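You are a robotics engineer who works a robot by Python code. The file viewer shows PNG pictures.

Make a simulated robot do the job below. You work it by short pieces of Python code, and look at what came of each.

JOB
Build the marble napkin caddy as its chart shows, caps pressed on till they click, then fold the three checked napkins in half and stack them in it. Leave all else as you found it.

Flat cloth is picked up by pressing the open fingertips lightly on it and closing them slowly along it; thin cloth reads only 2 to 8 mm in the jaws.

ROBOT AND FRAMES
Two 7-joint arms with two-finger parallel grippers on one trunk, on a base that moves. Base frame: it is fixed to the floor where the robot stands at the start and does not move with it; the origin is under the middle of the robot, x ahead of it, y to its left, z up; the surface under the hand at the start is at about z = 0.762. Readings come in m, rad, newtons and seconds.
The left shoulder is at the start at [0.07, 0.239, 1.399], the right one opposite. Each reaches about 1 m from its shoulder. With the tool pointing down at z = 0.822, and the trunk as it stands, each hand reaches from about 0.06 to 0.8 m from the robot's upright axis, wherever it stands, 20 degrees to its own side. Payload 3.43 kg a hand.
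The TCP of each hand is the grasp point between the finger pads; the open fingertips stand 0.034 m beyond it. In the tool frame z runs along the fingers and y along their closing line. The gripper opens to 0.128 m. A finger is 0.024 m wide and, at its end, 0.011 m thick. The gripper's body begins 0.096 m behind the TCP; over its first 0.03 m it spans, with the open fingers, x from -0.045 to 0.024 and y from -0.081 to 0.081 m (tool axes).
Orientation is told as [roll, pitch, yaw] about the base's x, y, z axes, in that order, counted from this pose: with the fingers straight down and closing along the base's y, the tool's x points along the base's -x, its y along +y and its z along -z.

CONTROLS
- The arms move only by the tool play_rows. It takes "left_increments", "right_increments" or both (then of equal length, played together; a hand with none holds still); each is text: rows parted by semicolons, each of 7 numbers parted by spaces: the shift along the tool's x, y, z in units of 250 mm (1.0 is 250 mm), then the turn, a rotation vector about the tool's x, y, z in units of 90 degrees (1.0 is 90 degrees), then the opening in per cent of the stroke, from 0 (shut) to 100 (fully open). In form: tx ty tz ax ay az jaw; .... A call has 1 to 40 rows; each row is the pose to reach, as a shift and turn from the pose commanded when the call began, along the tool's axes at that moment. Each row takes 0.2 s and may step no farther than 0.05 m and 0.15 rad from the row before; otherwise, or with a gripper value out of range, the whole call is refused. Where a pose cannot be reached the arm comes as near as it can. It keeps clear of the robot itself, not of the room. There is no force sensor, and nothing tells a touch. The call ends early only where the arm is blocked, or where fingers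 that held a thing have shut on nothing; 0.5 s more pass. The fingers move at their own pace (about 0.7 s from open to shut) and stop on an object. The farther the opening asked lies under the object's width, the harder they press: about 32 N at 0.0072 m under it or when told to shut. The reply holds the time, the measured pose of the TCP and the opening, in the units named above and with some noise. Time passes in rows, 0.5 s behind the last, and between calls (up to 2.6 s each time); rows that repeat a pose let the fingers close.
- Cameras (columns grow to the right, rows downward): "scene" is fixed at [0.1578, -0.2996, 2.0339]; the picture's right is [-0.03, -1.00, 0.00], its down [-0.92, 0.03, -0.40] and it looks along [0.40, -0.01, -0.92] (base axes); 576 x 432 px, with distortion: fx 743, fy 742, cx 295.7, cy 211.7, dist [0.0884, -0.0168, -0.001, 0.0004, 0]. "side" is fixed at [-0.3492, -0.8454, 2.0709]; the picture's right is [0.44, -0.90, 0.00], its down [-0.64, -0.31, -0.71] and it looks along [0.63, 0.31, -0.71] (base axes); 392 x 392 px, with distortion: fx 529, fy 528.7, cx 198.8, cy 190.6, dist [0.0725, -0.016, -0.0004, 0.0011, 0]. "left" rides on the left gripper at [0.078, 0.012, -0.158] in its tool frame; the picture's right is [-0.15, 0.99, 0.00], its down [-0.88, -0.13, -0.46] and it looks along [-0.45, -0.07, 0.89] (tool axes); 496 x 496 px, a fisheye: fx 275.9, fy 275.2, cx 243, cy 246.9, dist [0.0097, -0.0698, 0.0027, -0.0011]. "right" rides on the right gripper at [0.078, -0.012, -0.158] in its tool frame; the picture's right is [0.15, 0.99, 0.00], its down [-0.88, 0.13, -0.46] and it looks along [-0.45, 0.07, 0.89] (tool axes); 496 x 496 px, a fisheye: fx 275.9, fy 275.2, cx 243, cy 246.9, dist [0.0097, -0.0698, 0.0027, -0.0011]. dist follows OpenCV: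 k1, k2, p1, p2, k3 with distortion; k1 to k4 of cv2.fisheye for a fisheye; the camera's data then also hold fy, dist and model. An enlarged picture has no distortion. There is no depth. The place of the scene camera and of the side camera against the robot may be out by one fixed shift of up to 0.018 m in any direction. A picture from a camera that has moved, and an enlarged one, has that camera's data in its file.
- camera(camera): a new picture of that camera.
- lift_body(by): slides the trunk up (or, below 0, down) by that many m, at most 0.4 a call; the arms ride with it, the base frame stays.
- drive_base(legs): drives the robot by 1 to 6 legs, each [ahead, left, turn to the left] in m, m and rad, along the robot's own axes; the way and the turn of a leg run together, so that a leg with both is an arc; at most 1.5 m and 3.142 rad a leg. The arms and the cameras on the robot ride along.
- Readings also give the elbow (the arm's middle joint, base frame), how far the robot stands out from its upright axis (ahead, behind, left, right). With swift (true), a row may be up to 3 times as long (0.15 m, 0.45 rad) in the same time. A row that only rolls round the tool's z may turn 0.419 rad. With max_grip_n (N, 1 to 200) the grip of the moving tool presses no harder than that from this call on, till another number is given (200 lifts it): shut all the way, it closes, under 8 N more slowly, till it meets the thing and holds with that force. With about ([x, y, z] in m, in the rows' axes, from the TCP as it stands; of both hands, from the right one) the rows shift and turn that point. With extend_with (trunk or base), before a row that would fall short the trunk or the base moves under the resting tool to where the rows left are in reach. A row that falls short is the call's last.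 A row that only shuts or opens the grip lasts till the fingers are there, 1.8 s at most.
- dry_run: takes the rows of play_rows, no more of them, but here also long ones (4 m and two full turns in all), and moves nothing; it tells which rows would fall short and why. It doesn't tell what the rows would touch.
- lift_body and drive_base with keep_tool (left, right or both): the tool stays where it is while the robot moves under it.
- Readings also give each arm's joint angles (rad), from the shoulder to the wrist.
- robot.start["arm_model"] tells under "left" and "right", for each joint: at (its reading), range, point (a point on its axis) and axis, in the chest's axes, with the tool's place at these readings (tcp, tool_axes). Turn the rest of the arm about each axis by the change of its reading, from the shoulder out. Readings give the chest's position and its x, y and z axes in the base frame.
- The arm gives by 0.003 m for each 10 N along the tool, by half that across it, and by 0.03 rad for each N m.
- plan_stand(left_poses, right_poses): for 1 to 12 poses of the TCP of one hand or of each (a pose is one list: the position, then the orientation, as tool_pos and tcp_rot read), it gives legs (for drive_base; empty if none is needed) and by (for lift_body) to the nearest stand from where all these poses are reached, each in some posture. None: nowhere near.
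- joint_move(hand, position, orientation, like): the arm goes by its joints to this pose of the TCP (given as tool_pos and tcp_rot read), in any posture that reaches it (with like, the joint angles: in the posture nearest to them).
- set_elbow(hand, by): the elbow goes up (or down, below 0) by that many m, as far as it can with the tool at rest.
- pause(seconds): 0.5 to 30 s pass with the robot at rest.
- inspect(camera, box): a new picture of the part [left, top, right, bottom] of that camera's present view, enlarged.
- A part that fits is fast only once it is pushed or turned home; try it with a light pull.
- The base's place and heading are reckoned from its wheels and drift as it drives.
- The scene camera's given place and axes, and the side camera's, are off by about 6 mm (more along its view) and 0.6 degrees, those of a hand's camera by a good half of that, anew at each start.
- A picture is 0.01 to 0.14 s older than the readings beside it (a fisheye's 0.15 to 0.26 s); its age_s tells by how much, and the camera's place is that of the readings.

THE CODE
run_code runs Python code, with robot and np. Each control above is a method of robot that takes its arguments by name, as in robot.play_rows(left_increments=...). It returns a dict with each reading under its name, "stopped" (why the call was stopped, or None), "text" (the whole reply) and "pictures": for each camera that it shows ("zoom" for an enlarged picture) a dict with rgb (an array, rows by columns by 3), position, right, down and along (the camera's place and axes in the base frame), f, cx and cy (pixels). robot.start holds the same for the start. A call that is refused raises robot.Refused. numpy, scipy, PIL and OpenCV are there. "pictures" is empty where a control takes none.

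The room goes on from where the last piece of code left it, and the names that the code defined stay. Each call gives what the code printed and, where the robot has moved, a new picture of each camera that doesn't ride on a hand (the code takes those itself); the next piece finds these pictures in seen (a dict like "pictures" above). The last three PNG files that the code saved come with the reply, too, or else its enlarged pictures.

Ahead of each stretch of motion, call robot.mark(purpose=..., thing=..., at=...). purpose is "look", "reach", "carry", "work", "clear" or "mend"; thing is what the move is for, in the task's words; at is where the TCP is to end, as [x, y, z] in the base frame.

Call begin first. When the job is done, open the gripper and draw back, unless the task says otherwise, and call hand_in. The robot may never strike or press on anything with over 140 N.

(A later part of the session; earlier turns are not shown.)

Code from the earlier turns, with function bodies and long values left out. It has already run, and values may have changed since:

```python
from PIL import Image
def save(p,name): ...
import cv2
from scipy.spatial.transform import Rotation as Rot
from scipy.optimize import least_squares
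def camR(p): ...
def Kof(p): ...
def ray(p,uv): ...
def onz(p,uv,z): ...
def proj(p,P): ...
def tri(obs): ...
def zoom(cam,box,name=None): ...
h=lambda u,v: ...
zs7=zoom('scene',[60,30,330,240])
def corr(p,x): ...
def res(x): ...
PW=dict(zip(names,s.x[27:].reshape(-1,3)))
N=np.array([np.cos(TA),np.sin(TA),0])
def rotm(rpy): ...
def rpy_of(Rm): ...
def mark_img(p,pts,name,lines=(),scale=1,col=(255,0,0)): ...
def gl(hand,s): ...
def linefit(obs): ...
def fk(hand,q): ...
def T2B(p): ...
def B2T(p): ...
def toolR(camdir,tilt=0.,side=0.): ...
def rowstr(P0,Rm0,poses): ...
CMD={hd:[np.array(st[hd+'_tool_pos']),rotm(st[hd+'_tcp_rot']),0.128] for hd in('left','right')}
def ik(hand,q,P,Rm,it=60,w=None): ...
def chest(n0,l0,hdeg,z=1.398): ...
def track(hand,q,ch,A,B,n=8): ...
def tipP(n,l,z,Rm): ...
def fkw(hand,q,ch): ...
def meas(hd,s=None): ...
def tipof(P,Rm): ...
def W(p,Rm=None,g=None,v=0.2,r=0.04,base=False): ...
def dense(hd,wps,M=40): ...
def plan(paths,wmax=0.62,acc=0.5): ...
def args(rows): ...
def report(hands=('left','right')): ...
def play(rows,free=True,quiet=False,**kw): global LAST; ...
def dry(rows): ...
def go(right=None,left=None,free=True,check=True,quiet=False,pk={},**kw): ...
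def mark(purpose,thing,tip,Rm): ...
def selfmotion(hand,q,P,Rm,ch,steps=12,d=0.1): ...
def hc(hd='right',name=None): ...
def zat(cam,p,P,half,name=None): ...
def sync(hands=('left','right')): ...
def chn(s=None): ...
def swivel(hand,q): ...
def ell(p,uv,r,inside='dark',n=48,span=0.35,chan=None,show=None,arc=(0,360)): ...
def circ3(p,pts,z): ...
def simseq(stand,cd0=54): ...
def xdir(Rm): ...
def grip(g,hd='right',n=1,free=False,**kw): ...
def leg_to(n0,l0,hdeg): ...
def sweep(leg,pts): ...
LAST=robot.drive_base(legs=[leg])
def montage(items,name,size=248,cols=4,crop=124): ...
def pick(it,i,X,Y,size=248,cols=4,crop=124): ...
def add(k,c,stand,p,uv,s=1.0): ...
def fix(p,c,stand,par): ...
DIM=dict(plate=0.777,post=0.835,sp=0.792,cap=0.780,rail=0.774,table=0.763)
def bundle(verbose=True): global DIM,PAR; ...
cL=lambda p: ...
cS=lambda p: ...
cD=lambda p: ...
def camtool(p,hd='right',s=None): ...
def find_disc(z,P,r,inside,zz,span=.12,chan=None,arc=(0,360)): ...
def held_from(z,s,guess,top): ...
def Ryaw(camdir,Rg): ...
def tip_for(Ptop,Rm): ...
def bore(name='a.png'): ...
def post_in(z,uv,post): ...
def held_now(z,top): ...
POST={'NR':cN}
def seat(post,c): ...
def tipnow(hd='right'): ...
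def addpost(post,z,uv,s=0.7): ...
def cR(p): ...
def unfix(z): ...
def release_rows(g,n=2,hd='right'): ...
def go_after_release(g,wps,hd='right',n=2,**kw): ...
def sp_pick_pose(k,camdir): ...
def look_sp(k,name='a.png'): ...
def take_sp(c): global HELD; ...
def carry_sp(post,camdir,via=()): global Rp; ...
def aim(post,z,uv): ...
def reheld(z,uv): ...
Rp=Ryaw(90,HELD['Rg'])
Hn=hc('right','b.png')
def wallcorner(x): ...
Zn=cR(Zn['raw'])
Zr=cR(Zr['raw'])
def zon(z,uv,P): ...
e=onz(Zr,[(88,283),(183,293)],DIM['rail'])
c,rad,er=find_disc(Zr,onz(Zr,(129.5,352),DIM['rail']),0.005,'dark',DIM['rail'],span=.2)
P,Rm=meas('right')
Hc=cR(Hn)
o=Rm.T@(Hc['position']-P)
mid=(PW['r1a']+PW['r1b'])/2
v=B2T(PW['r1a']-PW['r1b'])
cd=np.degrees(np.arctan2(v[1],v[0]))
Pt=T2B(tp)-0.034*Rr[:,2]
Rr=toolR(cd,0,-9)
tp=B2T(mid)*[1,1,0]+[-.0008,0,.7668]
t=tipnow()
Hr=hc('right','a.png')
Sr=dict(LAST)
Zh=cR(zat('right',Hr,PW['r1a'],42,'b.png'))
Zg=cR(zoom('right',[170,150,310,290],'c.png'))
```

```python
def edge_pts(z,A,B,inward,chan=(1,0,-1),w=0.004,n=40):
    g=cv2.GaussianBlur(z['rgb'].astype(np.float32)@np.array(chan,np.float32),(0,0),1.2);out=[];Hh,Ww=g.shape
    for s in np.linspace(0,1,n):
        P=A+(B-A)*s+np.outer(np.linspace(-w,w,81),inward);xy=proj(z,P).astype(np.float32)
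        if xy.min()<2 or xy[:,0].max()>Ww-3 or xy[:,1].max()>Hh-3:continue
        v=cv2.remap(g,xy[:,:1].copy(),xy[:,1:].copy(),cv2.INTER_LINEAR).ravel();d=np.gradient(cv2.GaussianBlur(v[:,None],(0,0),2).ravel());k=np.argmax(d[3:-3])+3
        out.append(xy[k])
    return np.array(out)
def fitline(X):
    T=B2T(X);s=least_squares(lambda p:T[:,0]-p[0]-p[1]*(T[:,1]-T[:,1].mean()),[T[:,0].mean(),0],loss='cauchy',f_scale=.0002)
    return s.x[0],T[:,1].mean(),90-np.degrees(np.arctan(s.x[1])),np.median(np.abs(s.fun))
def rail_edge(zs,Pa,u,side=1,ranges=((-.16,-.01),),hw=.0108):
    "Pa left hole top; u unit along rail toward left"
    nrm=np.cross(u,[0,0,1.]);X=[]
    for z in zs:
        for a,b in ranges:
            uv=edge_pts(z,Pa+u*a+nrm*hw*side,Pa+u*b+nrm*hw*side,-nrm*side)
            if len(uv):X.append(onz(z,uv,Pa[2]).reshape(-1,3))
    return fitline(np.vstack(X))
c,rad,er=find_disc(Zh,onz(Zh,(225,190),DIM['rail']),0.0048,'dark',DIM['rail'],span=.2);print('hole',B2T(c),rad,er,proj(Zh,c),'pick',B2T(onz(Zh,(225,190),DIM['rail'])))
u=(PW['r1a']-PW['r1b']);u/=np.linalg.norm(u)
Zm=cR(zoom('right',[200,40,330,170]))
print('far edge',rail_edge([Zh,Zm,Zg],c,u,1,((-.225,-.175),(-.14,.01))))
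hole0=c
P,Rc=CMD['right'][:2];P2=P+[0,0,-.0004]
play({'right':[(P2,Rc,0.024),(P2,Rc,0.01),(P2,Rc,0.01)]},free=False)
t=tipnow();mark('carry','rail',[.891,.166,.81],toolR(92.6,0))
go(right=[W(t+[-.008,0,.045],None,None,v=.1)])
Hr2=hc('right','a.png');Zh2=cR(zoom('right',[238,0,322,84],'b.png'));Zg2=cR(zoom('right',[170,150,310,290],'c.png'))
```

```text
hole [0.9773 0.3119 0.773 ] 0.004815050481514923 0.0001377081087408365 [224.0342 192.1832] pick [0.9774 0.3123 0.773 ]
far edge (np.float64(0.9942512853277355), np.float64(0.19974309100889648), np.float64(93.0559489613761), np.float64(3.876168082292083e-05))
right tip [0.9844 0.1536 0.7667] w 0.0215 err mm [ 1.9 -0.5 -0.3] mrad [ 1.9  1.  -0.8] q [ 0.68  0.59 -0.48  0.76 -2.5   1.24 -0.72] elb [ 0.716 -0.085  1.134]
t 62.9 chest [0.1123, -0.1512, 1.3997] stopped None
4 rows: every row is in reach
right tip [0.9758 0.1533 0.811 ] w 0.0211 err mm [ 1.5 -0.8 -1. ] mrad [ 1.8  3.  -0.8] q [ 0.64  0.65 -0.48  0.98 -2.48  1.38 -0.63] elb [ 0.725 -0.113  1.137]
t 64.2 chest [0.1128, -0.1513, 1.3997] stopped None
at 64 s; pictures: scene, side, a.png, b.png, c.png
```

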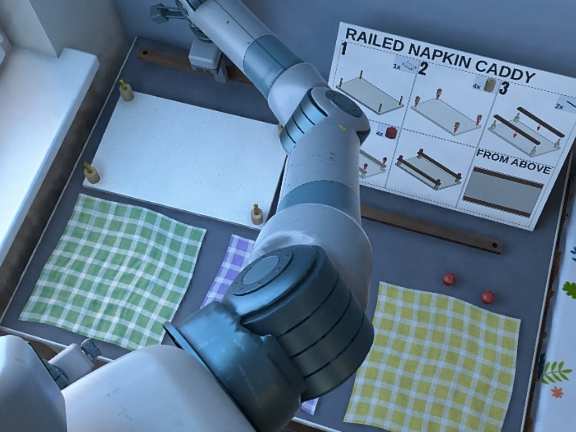

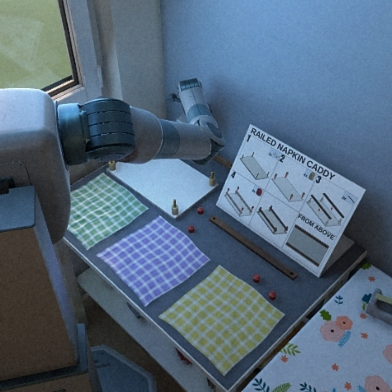

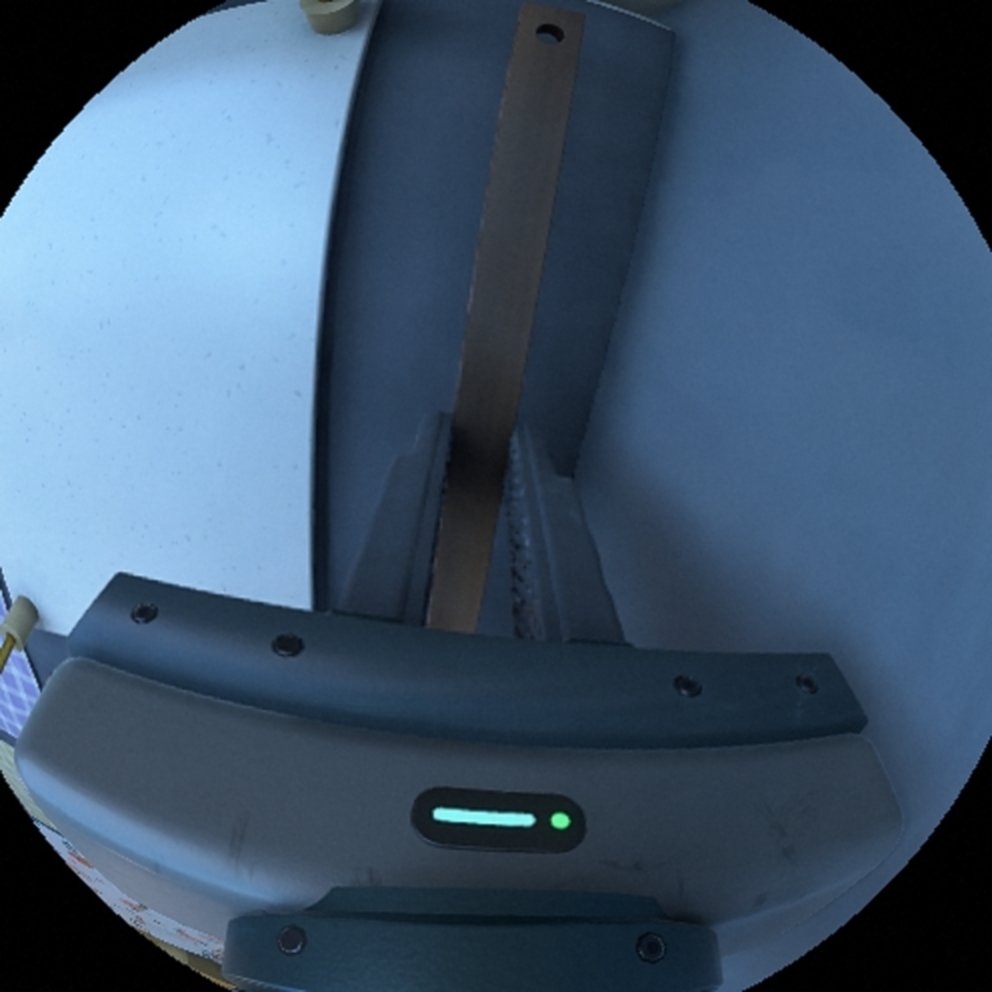

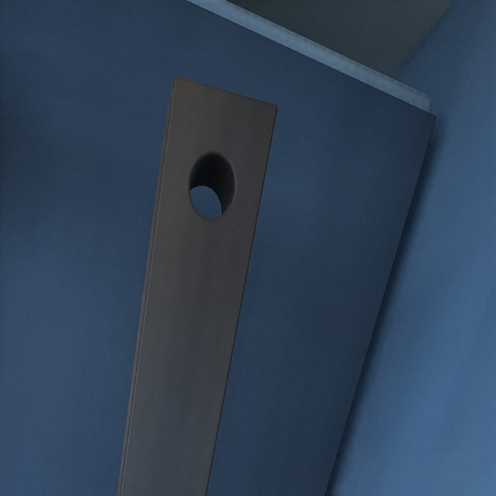

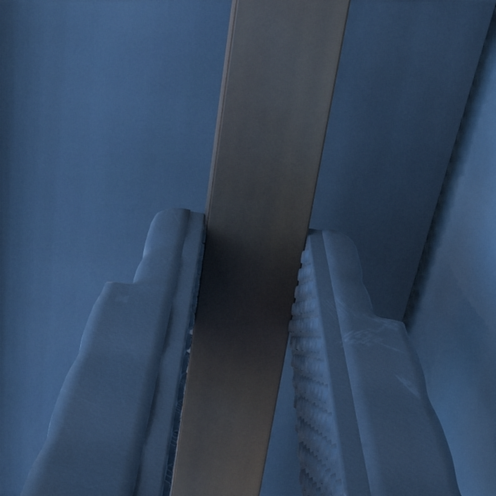

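```python
RD=dict(hw=.0108,end=.0135,th=.011,r=.0048,L=.3160)
def railpts(Pa,Rm,loc):return Pa+np.array(loc).reshape(-1,3)@Rm.T   # rail axes like tool: x to the left hole, y far, z down
def auto_edges(zs,Pa,Rm,ranges):
    out=[]
    for side in(1,-1):
        for z in zs:
            for a,b in ranges:
                A,B=railpts(Pa,Rm,[[a,side*RD['hw'],0],[b,side*RD['hw'],0]]);uv=edge_pts(z,A,B,-side*Rm[:,1],n=20,w=.003)
                if len(uv):out.append((side,z,uv))
    return out
def fitrail(Pa,Rm,z,pk,edges,prior,dims=False):
    def un(x):return Pa+x[:3],Rm@Rot.from_rotvec(x[3:6]).as_matrix(),(dict(hw=x[6],end=x[7],th=x[8],r=RD['r']) if dims else RD)
    def f(x):
        P,R_,D=un(x);r=[]
        loc=dict(c=[0,0,0],bt=[D['r'],0,D['th']],cn=[D['end'],-D['hw'],0],cf=[D['end'],D['hw'],0])
        for k,uv in pk.items():r+=list((proj(z,railpts(P,R_,loc[k]))-uv)/(1.5 if k=='bt' else 1))
        for side,zz,uv in edges:
            d=ray(zz,uv)@R_;o=(zz['position']-P)@R_;zo=np.where(side<0 and o[1]<-D['hw'],D['th'],0);X=o+d*((zo-o[2])/d[:,2])[:,None];r+=list((X[:,1]-side*D['hw'])/.0005)
        r+=list(x[:6]/prior);return r
    s=least_squares(f,np.r_[np.zeros(6),[RD['hw'],RD['end'],RD['th']] if dims else []],loss='soft_l1',x_scale=.001)
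    print('d',(s.x*1000).round(1),'rms',np.sqrt(np.mean(s.fun**2)).round(2));return un(s.x)
Rt0=toolR(93.1,0)
E=auto_edges([Zh,Zm,Zg],hole0,Rt0,((-.225,-.18),(-.14,-.07),(-.07,.01)))
Pa0,Ra0,D=fitrail(hole0,Rt0,Zh,dict(c=(224.5,191),bt=(211,191),cn=(190,80),cf=(288,114)),E,[.01,.01,.0002,.002,.001,.05],True);print(B2T(Pa0),D);RD.update(D)
P1,R1=meas('right',Sr);P2,R2=meas('right');Zm2=cR(zoom('right',[200,40,330,170]))
Pg=P2+R2@R1.T@(Pa0-P1)-0.002*R2[:,1];Rg=R2
for it_ in range(2):
    E=auto_edges([Zh2,Zm2,Zg2],Pg,Rg,((-.225,-.18),(-.14,-.07),(-.07,.01)))
    Pg,Rg,_=fitrail(Pg,Rg,Zh2,dict(c=(212.5,185.5),bt=(201,186),cn=(177,77),cf=(277,106)),E,[.002,.01,.003,.1,.02,.05])
print('in tool',R2.T@(Pg-P2),np.degrees(Rot.from_matrix(R2.T@Rg).as_rotvec()),'before',R1.T@(Pa0-P1),np.degrees(Rot.from_matrix(R1.T@Ra0).as_rotvec()))
def circ(r,zz,x0=0):a=np.linspace(0,2*np.pi,25);return np.c_[x0+r*np.cos(a),r*np.sin(a),np.full(25,zz)]
def railov(z,P,R_,name,scale=2,extra=()):
    D=RD;ls=[railpts(P,R_,l) for l in([[-.23,-D['hw'],0],[D['end'],-D['hw'],0],[D['end'],D['hw'],0],[-.23,D['hw'],0]],circ(D['r'],0),circ(D['r'],D['th']))]+list(extra)
    mark_img(z,[],name,ls,scale)
railov(Zh2,Pg,Rg,'a.png');railov(Zh,Pa0,Ra0,'b.png')
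```

```text
d [ 0.1  0.2  0.  -0.1 -0.   0.6 10.9 13.6 12.5] rms 0.19
[0.9773 0.3121 0.773 ] {'hw': np.float64(0.01089179032660379), 'end': np.float64(0.013619217067855651), 'th': np.float64(0.012487895300456667), 'r': 0.0048}
d [ -1.1   0.9  -1.6 108.9  17.1  -2.7] rms 0.34
d [ 0.  -0.   0.   7.2  2.8 -0.6] rms 0.34
in tool [ 0.1593 -0.0001  0.0294] [ 6.6483  1.1373 -0.1836] before [0.1588 0.0034 0.028 ] [ 8.8774 -0.1234  0.0979]
at 64 s; pictures: a.png, b.png
```

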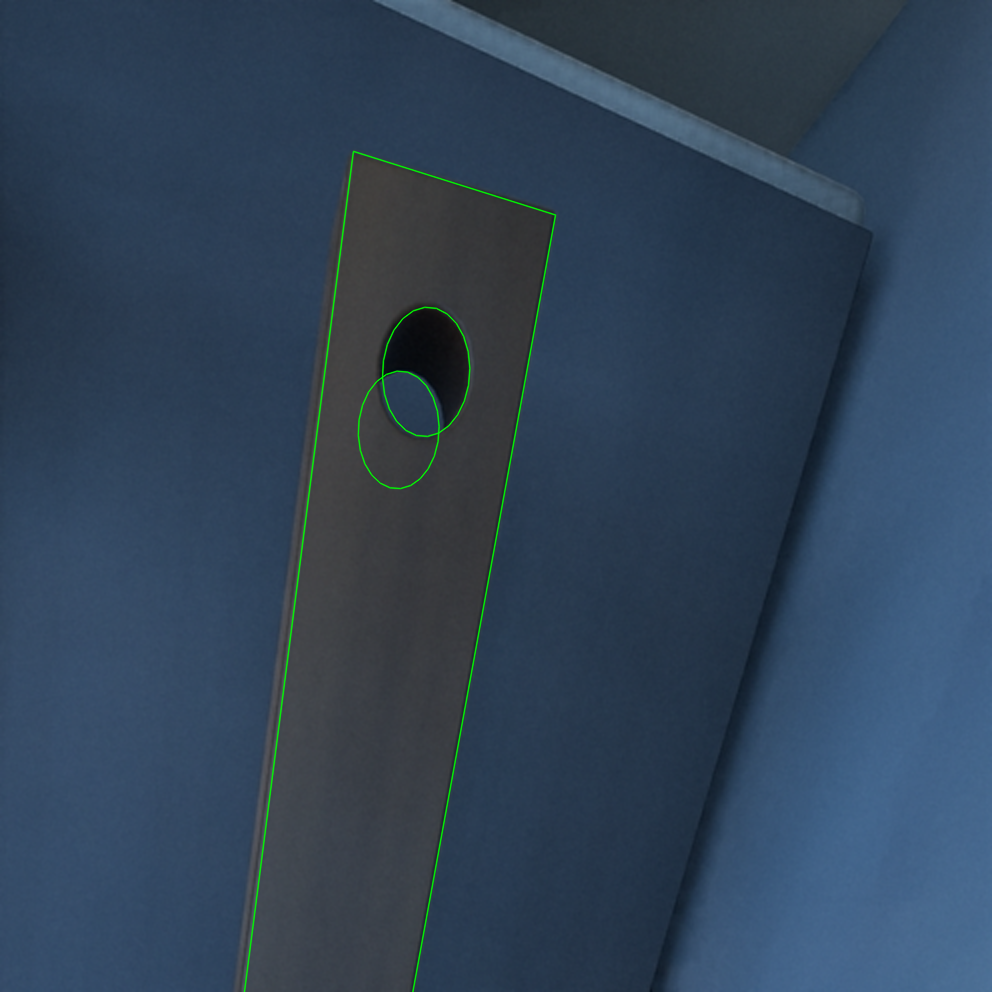

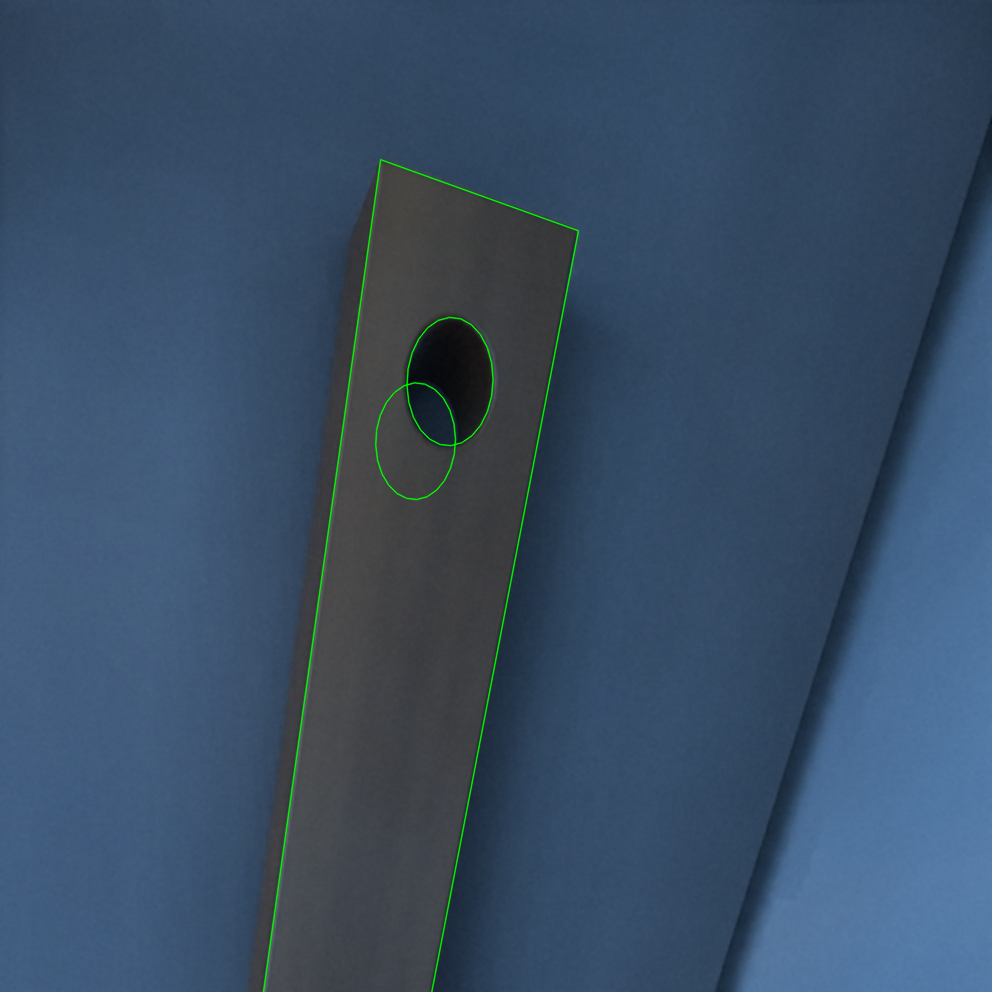

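```python
Pb=railpts(Pg,Rg,[-RD['L'],0,0])[0]
zA=cS(zat('scene',cS(seen['scene']),Pg,48));railov(zA,Pg,Rg,'a.png',1.5)
zB=cD(zat('side',cD(seen['side']),Pb,33))
def railov2(z,P,R_,name,scale=2,extra=()):
    D=RD;L=D['L'];ls=[railpts(P,R_,l) for l in([[-L-D['end'],-D['hw'],0],[D['end'],-D['hw'],0],[D['end'],D['hw'],0],[-L-D['end'],D['hw'],0],[-L-D['end'],-D['hw'],0]],circ(D['r'],0),circ(D['r'],0,-L))]+list(extra)
    mark_img(z,[],name,ls,scale)
railov2(zB,Pg,Rg,'b.png',2)
railov2(Zg2,Pg,Rg,'c.png',2)
print(B2T(Pg),B2T(Pb))
```

```text
[0.9662 0.3123 0.8159] [ 0.9853 -0.003   0.8091]
at 64 s; pictures: a.png, b.png, c.png
```

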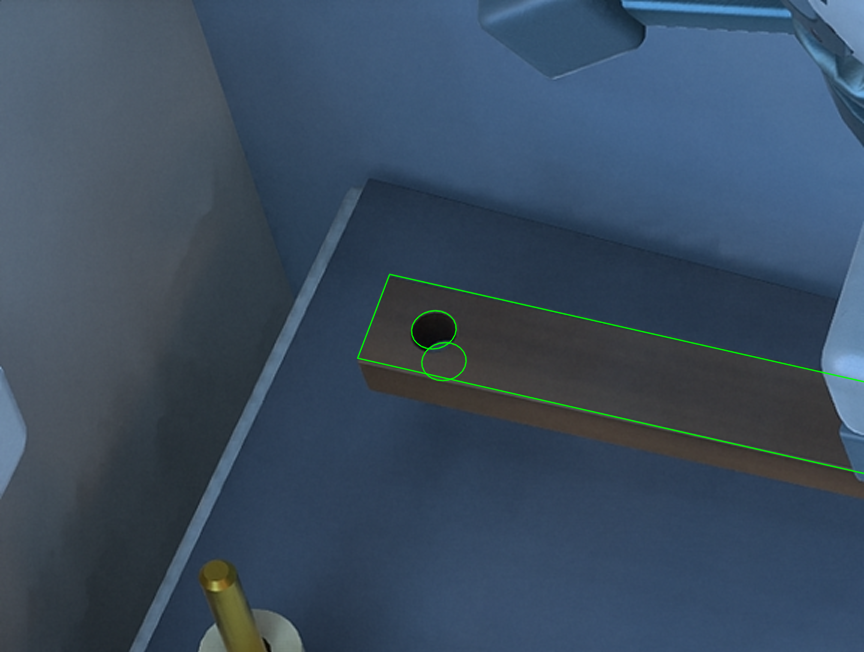

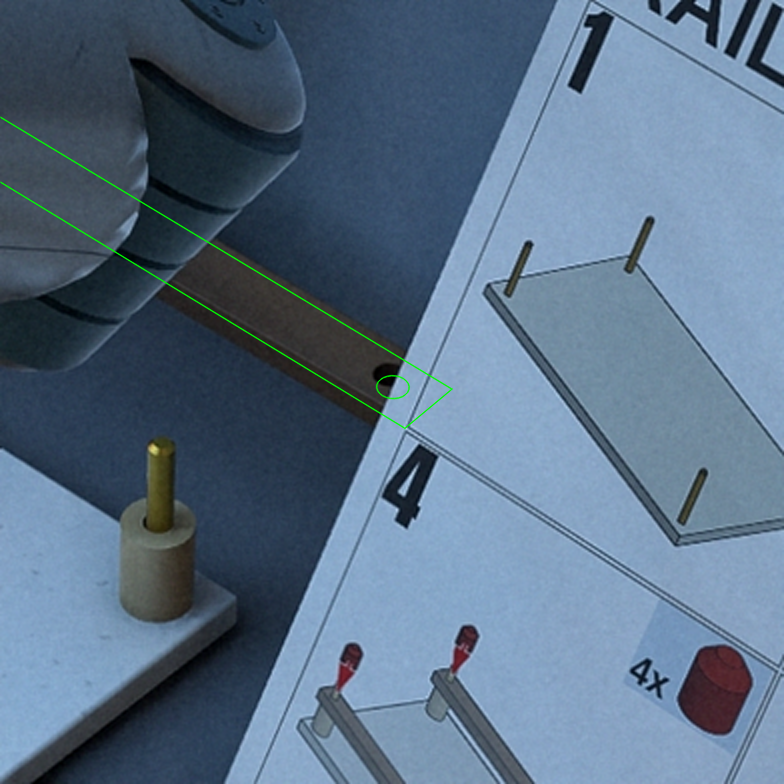

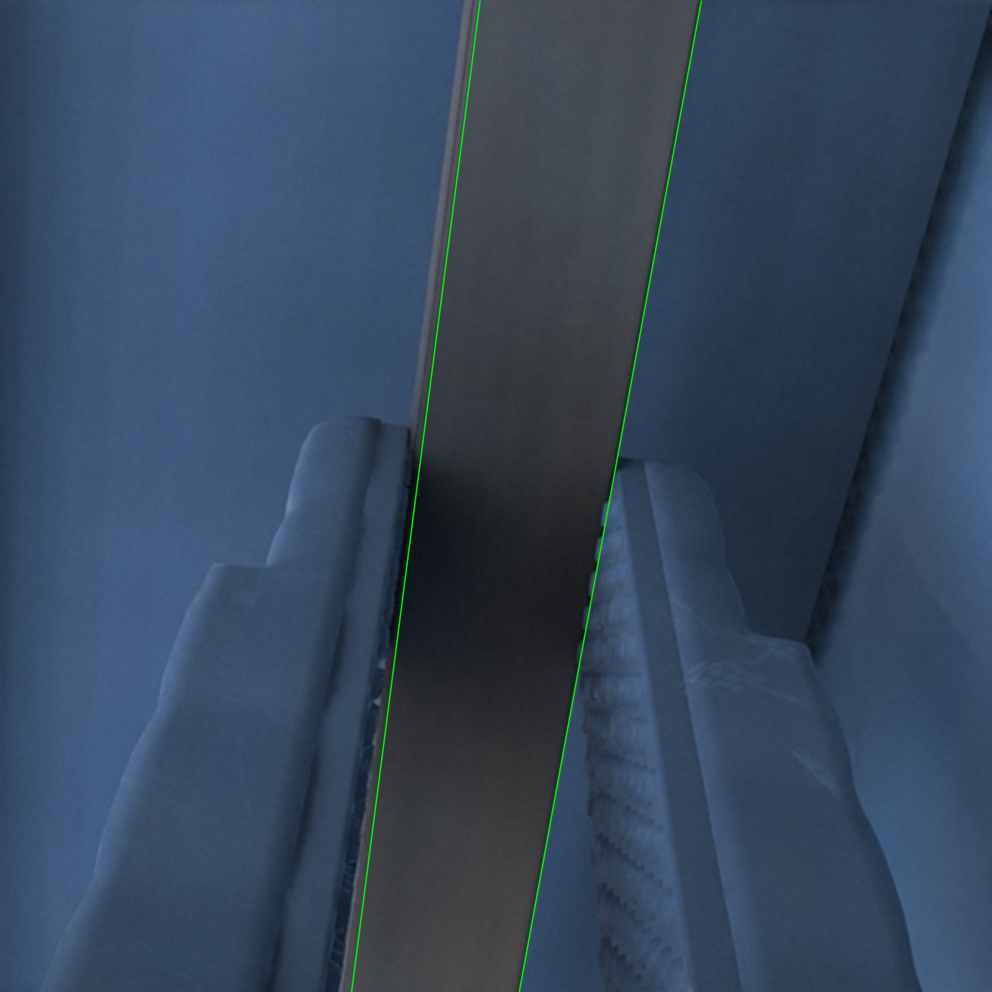

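```python
def fitrail2(Pa,Rm,obs,edges,prior):
    def un(x):return Pa+x[:3],Rm@Rot.from_rotvec(x[3:6]).as_matrix()
    D=RD;loc=dict(c=[0,0,0],bt=[D['r'],0,D['th']],cn=[D['end'],-D['hw'],0],cf=[D['end'],D['hw'],0],c2=[-D['L'],0,0])
    def f(x):
        P,R_=un(x);r=[]
        for z,k,uv,s in obs:r+=list((proj(z,railpts(P,R_,loc[k]))-uv)/s)
        for side,zz,uv in edges:
            if side<0:continue
            d=ray(zz,uv)@R_;o=(zz['position']-P)@R_;X=o+d*((0-o[2])/d[:,2])[:,None];r+=list((X[:,1]-side*D['hw'])/.0005)
        r+=list(x[:6]/prior);return r
    s=least_squares(f,np.zeros(6),loss='soft_l1',x_scale=.001)
    print('d',(s.x*1000).round(1),'rms',np.sqrt(np.mean(s.fun**2)).round(2));return un(s.x)
ob=[(Zh2,'c',(212.5,185.5),1),(Zh2,'bt',(201,186),1.5),(Zh2,'cn',(177,77),1),(Zh2,'cf',(277,106),1),(zA,'c',(289,221),2),(zB,'c2',(194,187.3),1.5)]
Pg,Rg=fitrail2(Pg,Rg,ob,E,[.002,.003,.002,.03,.02,.02])
RH=dict(p=R2.T@(Pg-P2),R=R2.T@Rg);print(RH['p'],np.degrees(Rot.from_matrix(RH['R']).as_rotvec()))
def rail_target(A,B,zbottom,pitch=0.):
    v=B2T(A-B);Rw=toolR(np.degrees(np.arctan2(v[1],v[0])),pitch);m=(A+B)/2;m[2]=zbottom+RD['th'];Pa=m+Rw[:,0]*RD['L']/2
    Rm=Rw@RH['R'].T;return B2T(Pa-Rm@RH['p']+0.034*Rm[:,2]),Rm
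FLp=(POST['FL']+PW['FLt'])/2;FRp=(POST['FR']+PW['FRt'])/2
tp,Rq=rail_target(FLp,FRp,0.8355+0.007);print(tp)
t=tipnow();go(right=[W([t[0]-.01,t[1],tp[2]+.012],None,None,v=.12,r=.025),W(tp+[0,0,.01],Rq,None,v=.12,r=.008),W(tp,None,None,v=.05)])
def railnow():
    P,Rm=meas('right');return P+Rm@RH['p'],Rm@RH['R']
def postov(c):return [c+circ(.0026,0),c+circ(.004,-.0014)]
Pg,Rg=railnow();Hr3=hc('right');Zh3=cR(zoom('right',[238,0,322,84],'a.png'))
zA=cS(zat('scene',cS(seen['scene']),Pg,48));railov(zA,Pg,Rg,'b.png',1.5,postov(FLp))
zB=cD(zat('side',cD(seen['side']),railpts(Pg,Rg,[-RD['L'],0,0])[0],33));railov2(zB,Pg,Rg,'c.png',2,postov(FRp))
```

```text
d [  0.2   0.3  -0.6 -15.9 -17.9   4.1] rms 0.33
[ 0.1597 -0.0001  0.03  ] [5.7353 0.1007 0.0018]
[0.8918 0.1642 0.8513]
7 rows: every row is in reach
right tip [0.8922 0.1645 0.8514] w 0.0211 err mm [ 1.8 -0.4 -0.9] mrad [1.5 3.1 1.4] q [ 0.55  0.68 -0.46  1.34 -2.44  1.6  -0.42] elb [ 0.718 -0.144  1.123]
t 66.0 chest [0.1128, -0.1512, 1.3993] stopped None
at 66 s; pictures: scene, side, a.png, b.png, c.png
```

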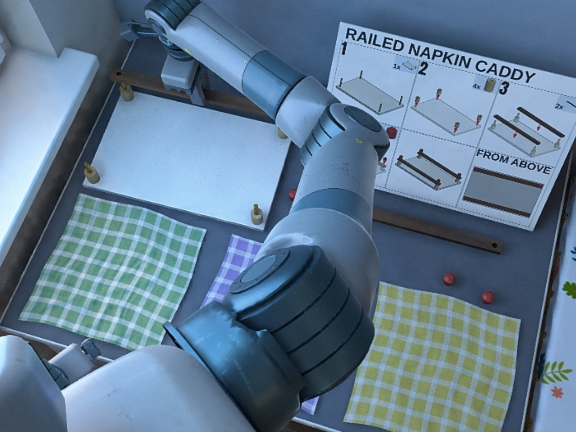

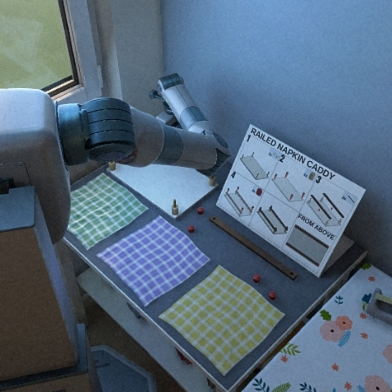

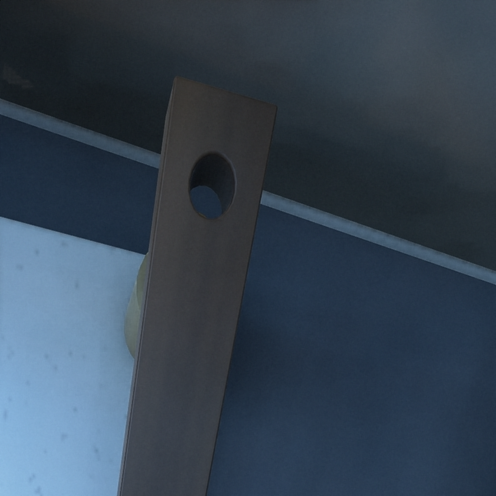

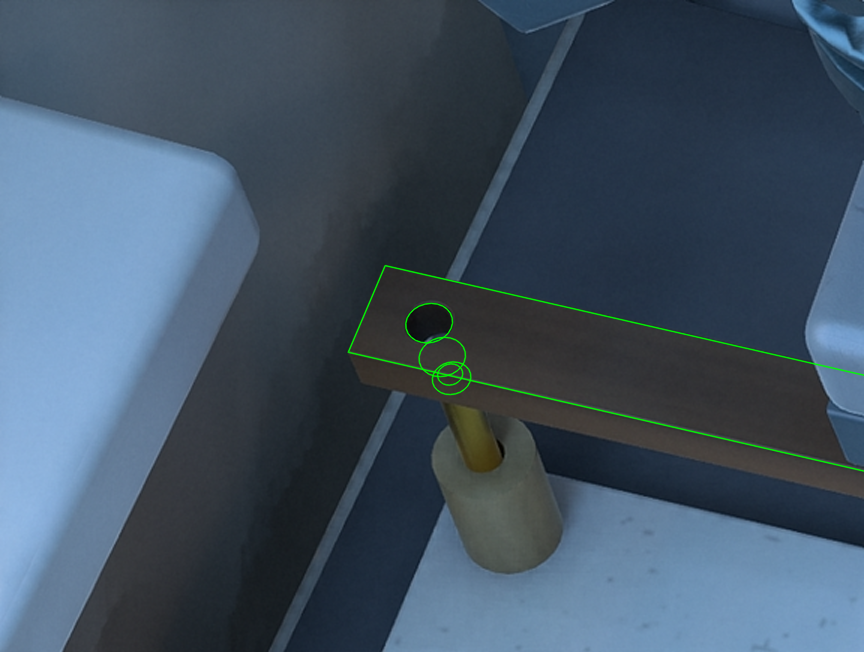

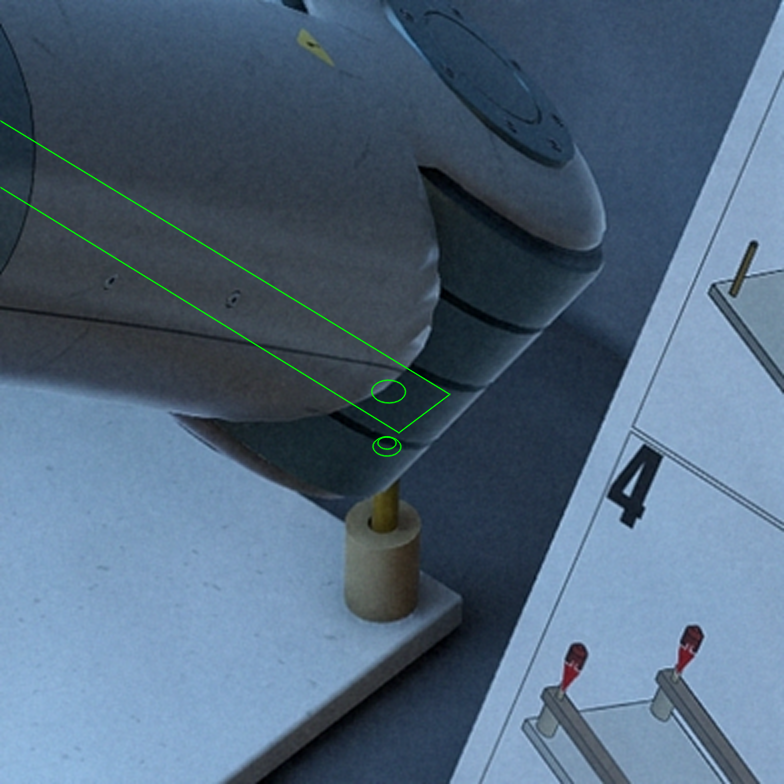

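```python
zC=cS(zat('scene',cS(seen['scene']),FRp+T2B([0,.03,0]),48))
ex=postov(FRp)+[np.r_[FRp[:2],.805]+circ(.011,0),np.r_[FRp[:2],.775]+circ(.011,0)]
railov2(zC,Pg,Rg,'a.png',1.6,ex)
Image.fromarray(Hr3['rgb']).resize((992,992),Image.LANCZOS).save('b.png')
Pb=railpts(Pg,Rg,[[0,0,RD['th']],[-RD['L'],0,RD['th']]]);print('holes',B2T(Pb),'posts',B2T(FLp),B2T(FRp))
# plate's near edge (bright plate, dark table) in the hand camera against the rail's far edge
zs=[cR(zoom('right',b)) for b in([0,100,130,230],[0,200,130,330],[30,20,160,150])]
X=[]
for z in zs:
    uv=edge_pts(z,T2B([.687,.32,.775]),T2B([.701,0,.775]),N,chan=(.3,.3,.3),w=.008,n=60)
    if len(uv):X.append(onz(z,uv,.775).reshape(-1,3));print(len(uv))
print('plate near edge',fitline(np.vstack(X)))
zs2_=[Zh3,cR(zoom('right',[200,40,330,170])),cR(zoom('right',[170,150,310,290]))]
print('rail far edge',rail_edge(zs2_,Pg,Rg[:,0],1,((-.225,-.18),(-.14,.01))))
sc=cS(zs7);uv=edge_pts(sc,T2B([.687,.31,.775]),T2B([.701,0,.775]),N,chan=(.3,.3,.3),w=.006,n=60);print('scene plate edge',fitline(onz(sc,uv,.775)))
v=B2T(FLp-FRp);print(np.degrees(np.arctan2(v[1],v[0])))
```

```text
holes [[0.884  0.324  0.8426]
 [0.8993 0.0083 0.8426]] posts [0.884  0.3237 0.8361] [0.8986 0.0079 0.8359]
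41
33
29
plate near edge (np.float64(0.6901177177092117), np.float64(0.18072952134412898), np.float64(92.42761754773234), np.float64(7.303825659091441e-05))
rail far edge (np.float64(0.900363479330087), np.float64(0.2094154209459144), np.float64(92.72647164663586), np.float64(2.484366665406868e-05))
scene plate edge (np.float64(0.6905609488125296), np.float64(0.15498807401063003), np.float64(92.56310355903443), np.float64(0.00010291984449521197))
92.64995901343394
at 66 s; pictures: a.png, b.png
```

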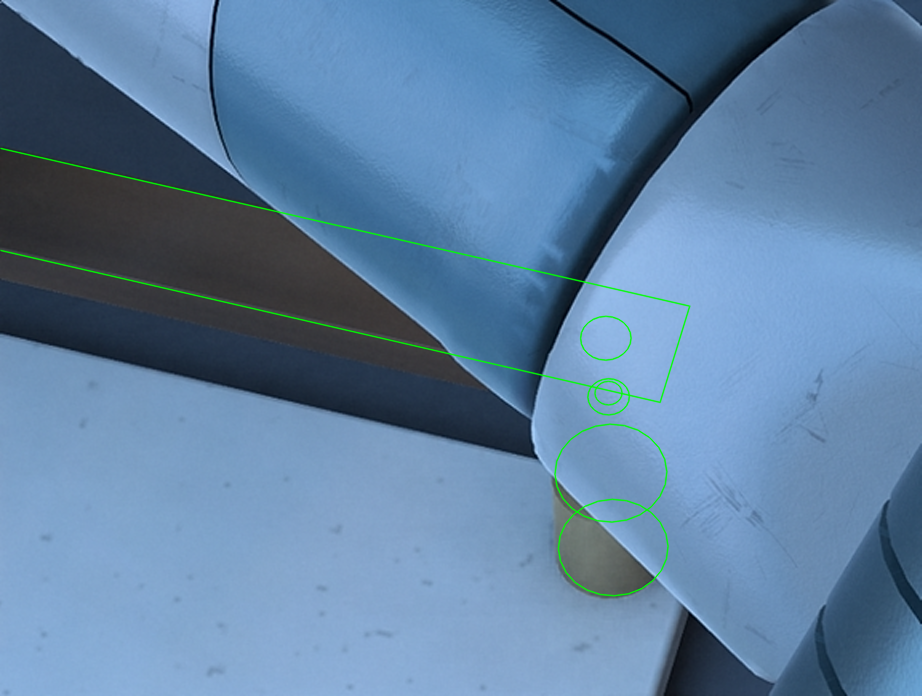

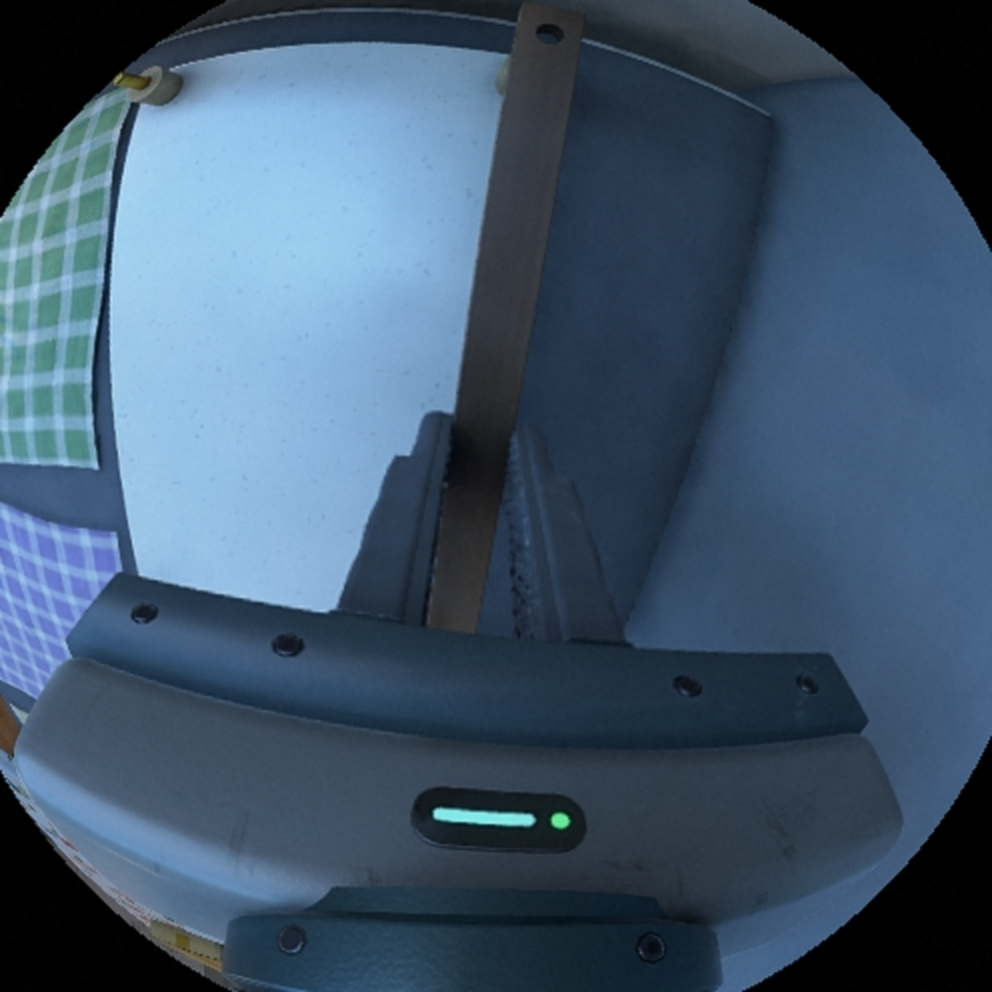

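```python
FRq=FRp+T2B([-.0002,0,0])
t0,Rq=rail_target(FLp,FRq,0.8355+0.003);t1,_=rail_target(FLp,FRq,0.826)
go(right=[W(t0,Rq,None,v=.02,r=.001),W(t1,None,None,v=.02)],free=False)
def railcheck(A,B):
    Pg,Rg=railnow();railov(cR(zoom('right',[238,0,322,84])),Pg,Rg,'a.png',1)
    zA=cS(zat('scene',cS(seen['scene']),Pg,48));railov(zA,Pg,Rg,'b.png',1.3,postov(A))
    Pb=railpts(Pg,Rg,[[0,0,RD['th']],[-RD['L'],0,RD['th']]]);print('holes',B2T(Pb),'posts',B2T(A),B2T(B))
    zC=cS(zat('scene',cS(seen['scene']),B+T2B([0,.03,0]),48));railov2(zC,Pg,Rg,'c.png',1.3,postov(B))
railcheck(FLp,FRp)
```

```text
5 rows: every row is in reach
right tip [0.8917 0.1642 0.8346] w 0.0211 err mm [ 1.7 -0.2 -1.1] mrad [-1.6  0.   1.2] q [ 0.53  0.66 -0.45  1.31 -2.47  1.57 -0.44] elb [ 0.712 -0.141  1.116]
t 67.4 chest [0.1128, -0.1511, 1.3998] stopped None
holes [[0.884  0.3237 0.8253]
 [0.8984 0.008  0.8263]] posts [0.884  0.3237 0.8361] [0.8986 0.0079 0.8359]
at 67 s; pictures: scene, side, a.png, b.png, c.png
```

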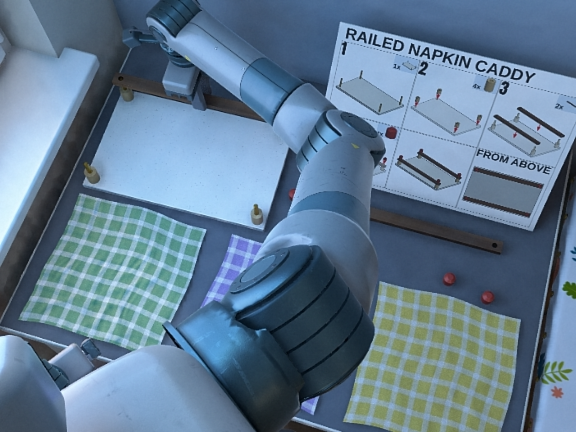

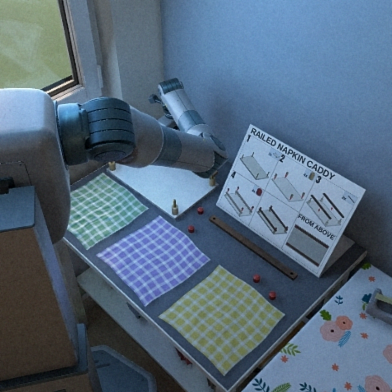

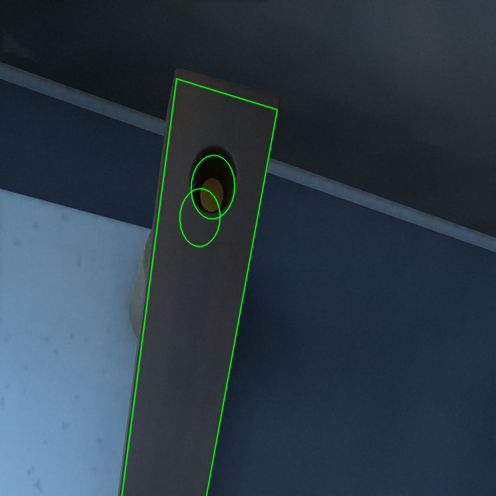

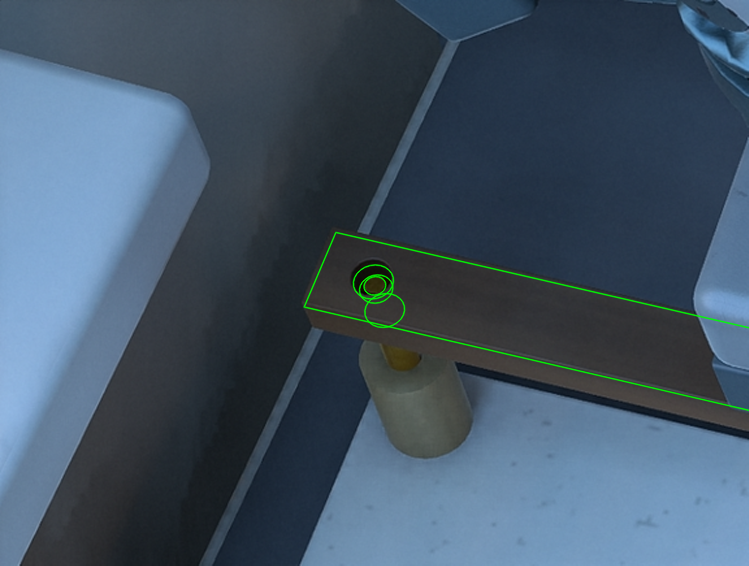

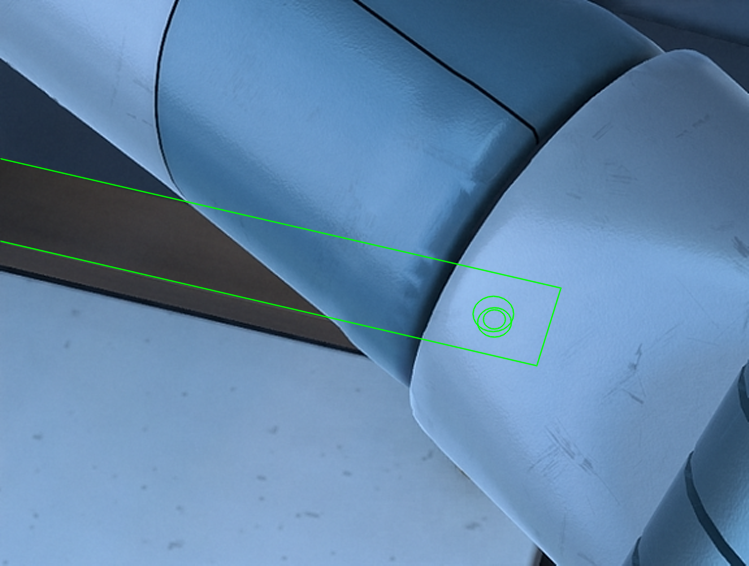

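```python
t1,_=rail_target(FLp+T2B([0,.0004,0]),FRq+T2B([0,.0004,0]),0.8048)
go(right=[W(t1,None,None,v=.03)],free=False)
railcheck(FLp,FRp)
zB=cD(zat('side',cD(seen['side']),FRp,33));Pg,Rg=railnow();railov2(zB,Pg,Rg,'c.png',2,postov(FRp))
```

```text
4 rows: every row is in reach
right tip [0.8921 0.1647 0.8141] w 0.0211 err mm [ 2.1 -0.1 -0.4] mrad [-3.5 -2.1  1.3] q [ 0.53  0.64 -0.46  1.25 -2.48  1.52 -0.45] elb [ 0.707 -0.137  1.111]
t 68.6 chest [0.1128, -0.1513, 1.3999] stopped None
holes [[0.8845 0.3241 0.8045]
 [0.8988 0.0085 0.8061]] posts [0.884  0.3237 0.8361] [0.8986 0.0079 0.8359]
at 69 s; pictures: scene, side, a.png, b.png, c.png
```

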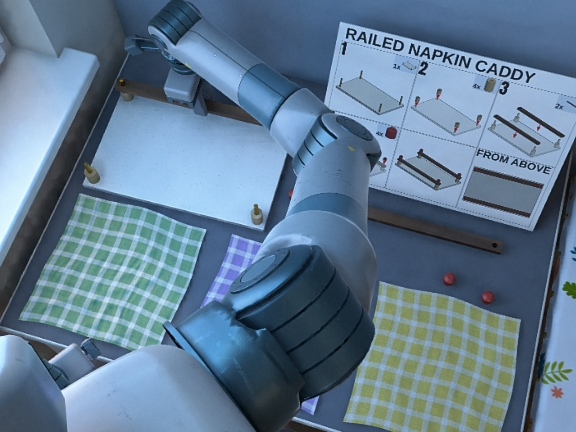

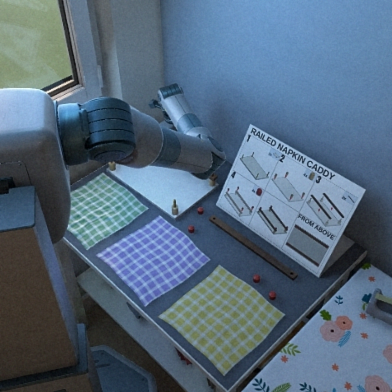

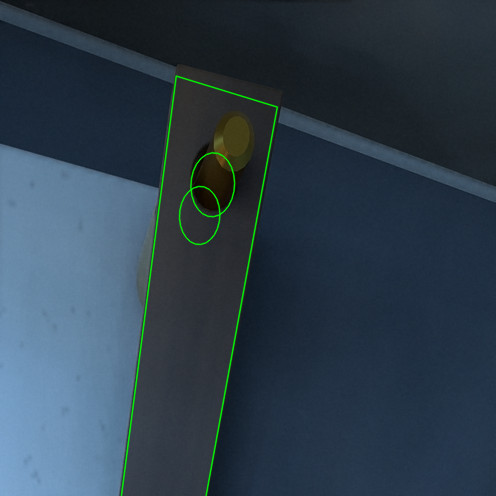

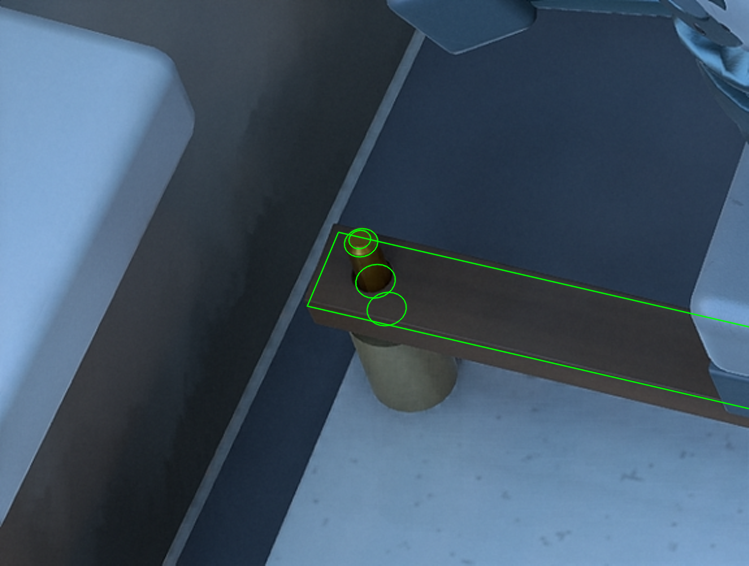

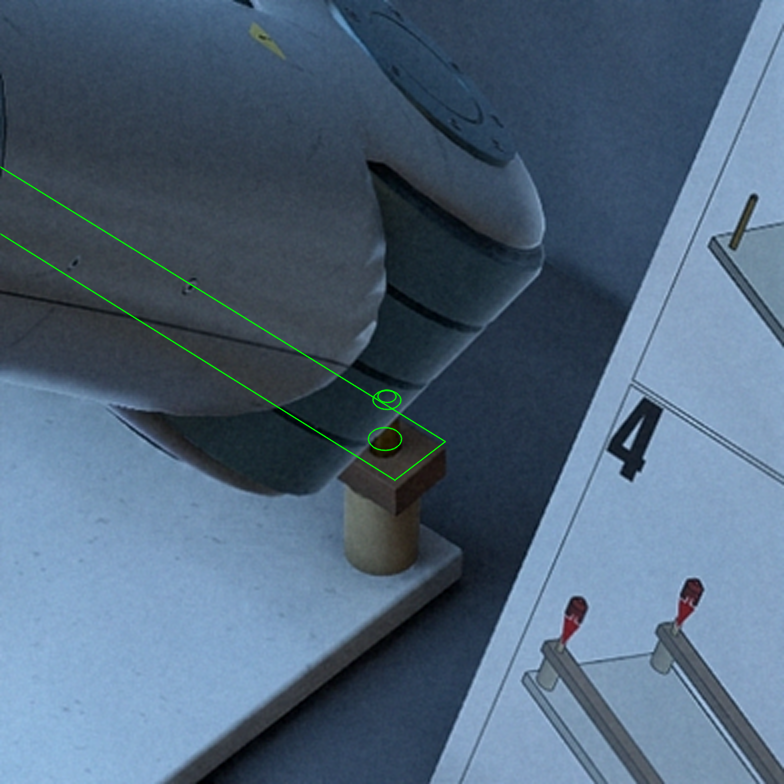

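```python
P,Rc=CMD['right'][:2];P2=P+[0,0,-.002]
play({'right':[(P+[0,0,-.001],Rc,0.01),(P2,Rc,0.01)]},free=False,quiet=True)
mid=(PW['r2a']+PW['r2b'])/2;v=B2T(PW['r2a']-PW['r2b']);cd=np.degrees(np.arctan2(v[1],v[0]))
Rr=toolR(cd,0);tp=B2T(mid)*[1,1,0]+[0,0,.7648];t=tipnow()
mark('reach','rail',tp,Rr)
go_after_release(0.040,[W(t+[0,0,.055],None,None,v=.15,r=.03),W([.80,-.03,.87],None,None,r=.08),W(tp+[0,0,.07],Rr,0.04,r=.04),W(tp+[0,0,.02],None,None,v=.12,r=.008),W(tp,None,None,v=.06)])
Hr=hc('right','a.png');Sr=dict(LAST)
Zh=cR(zoom('right',[238,0,322,84],'b.png'));print(proj(Zh,PW['r2a']))
Zg=cR(zoom('right',[170,150,310,290]));Zm=cR(zoom('right',[200,40,330,170]))
zoom('scene',[95,55,315,160],'c.png')
```

```text
20 rows: every row is in reach
right tip [ 0.792  -0.2658  0.7646] w 0.0399 err mm [ 0.9 -0.4 -1.1] mrad [-2.4  1.   1.3] q [-0.79  0.93  0.28  1.75 -2.18  1.11 -0.6 ] elb [ 0.605 -0.495  1.203]
t 74.0 chest [0.1111, -0.1534, 1.3984] stopped None
[218.2556 183.4025]
at 74 s; pictures: scene, side, a.png, b.png, c.png
```

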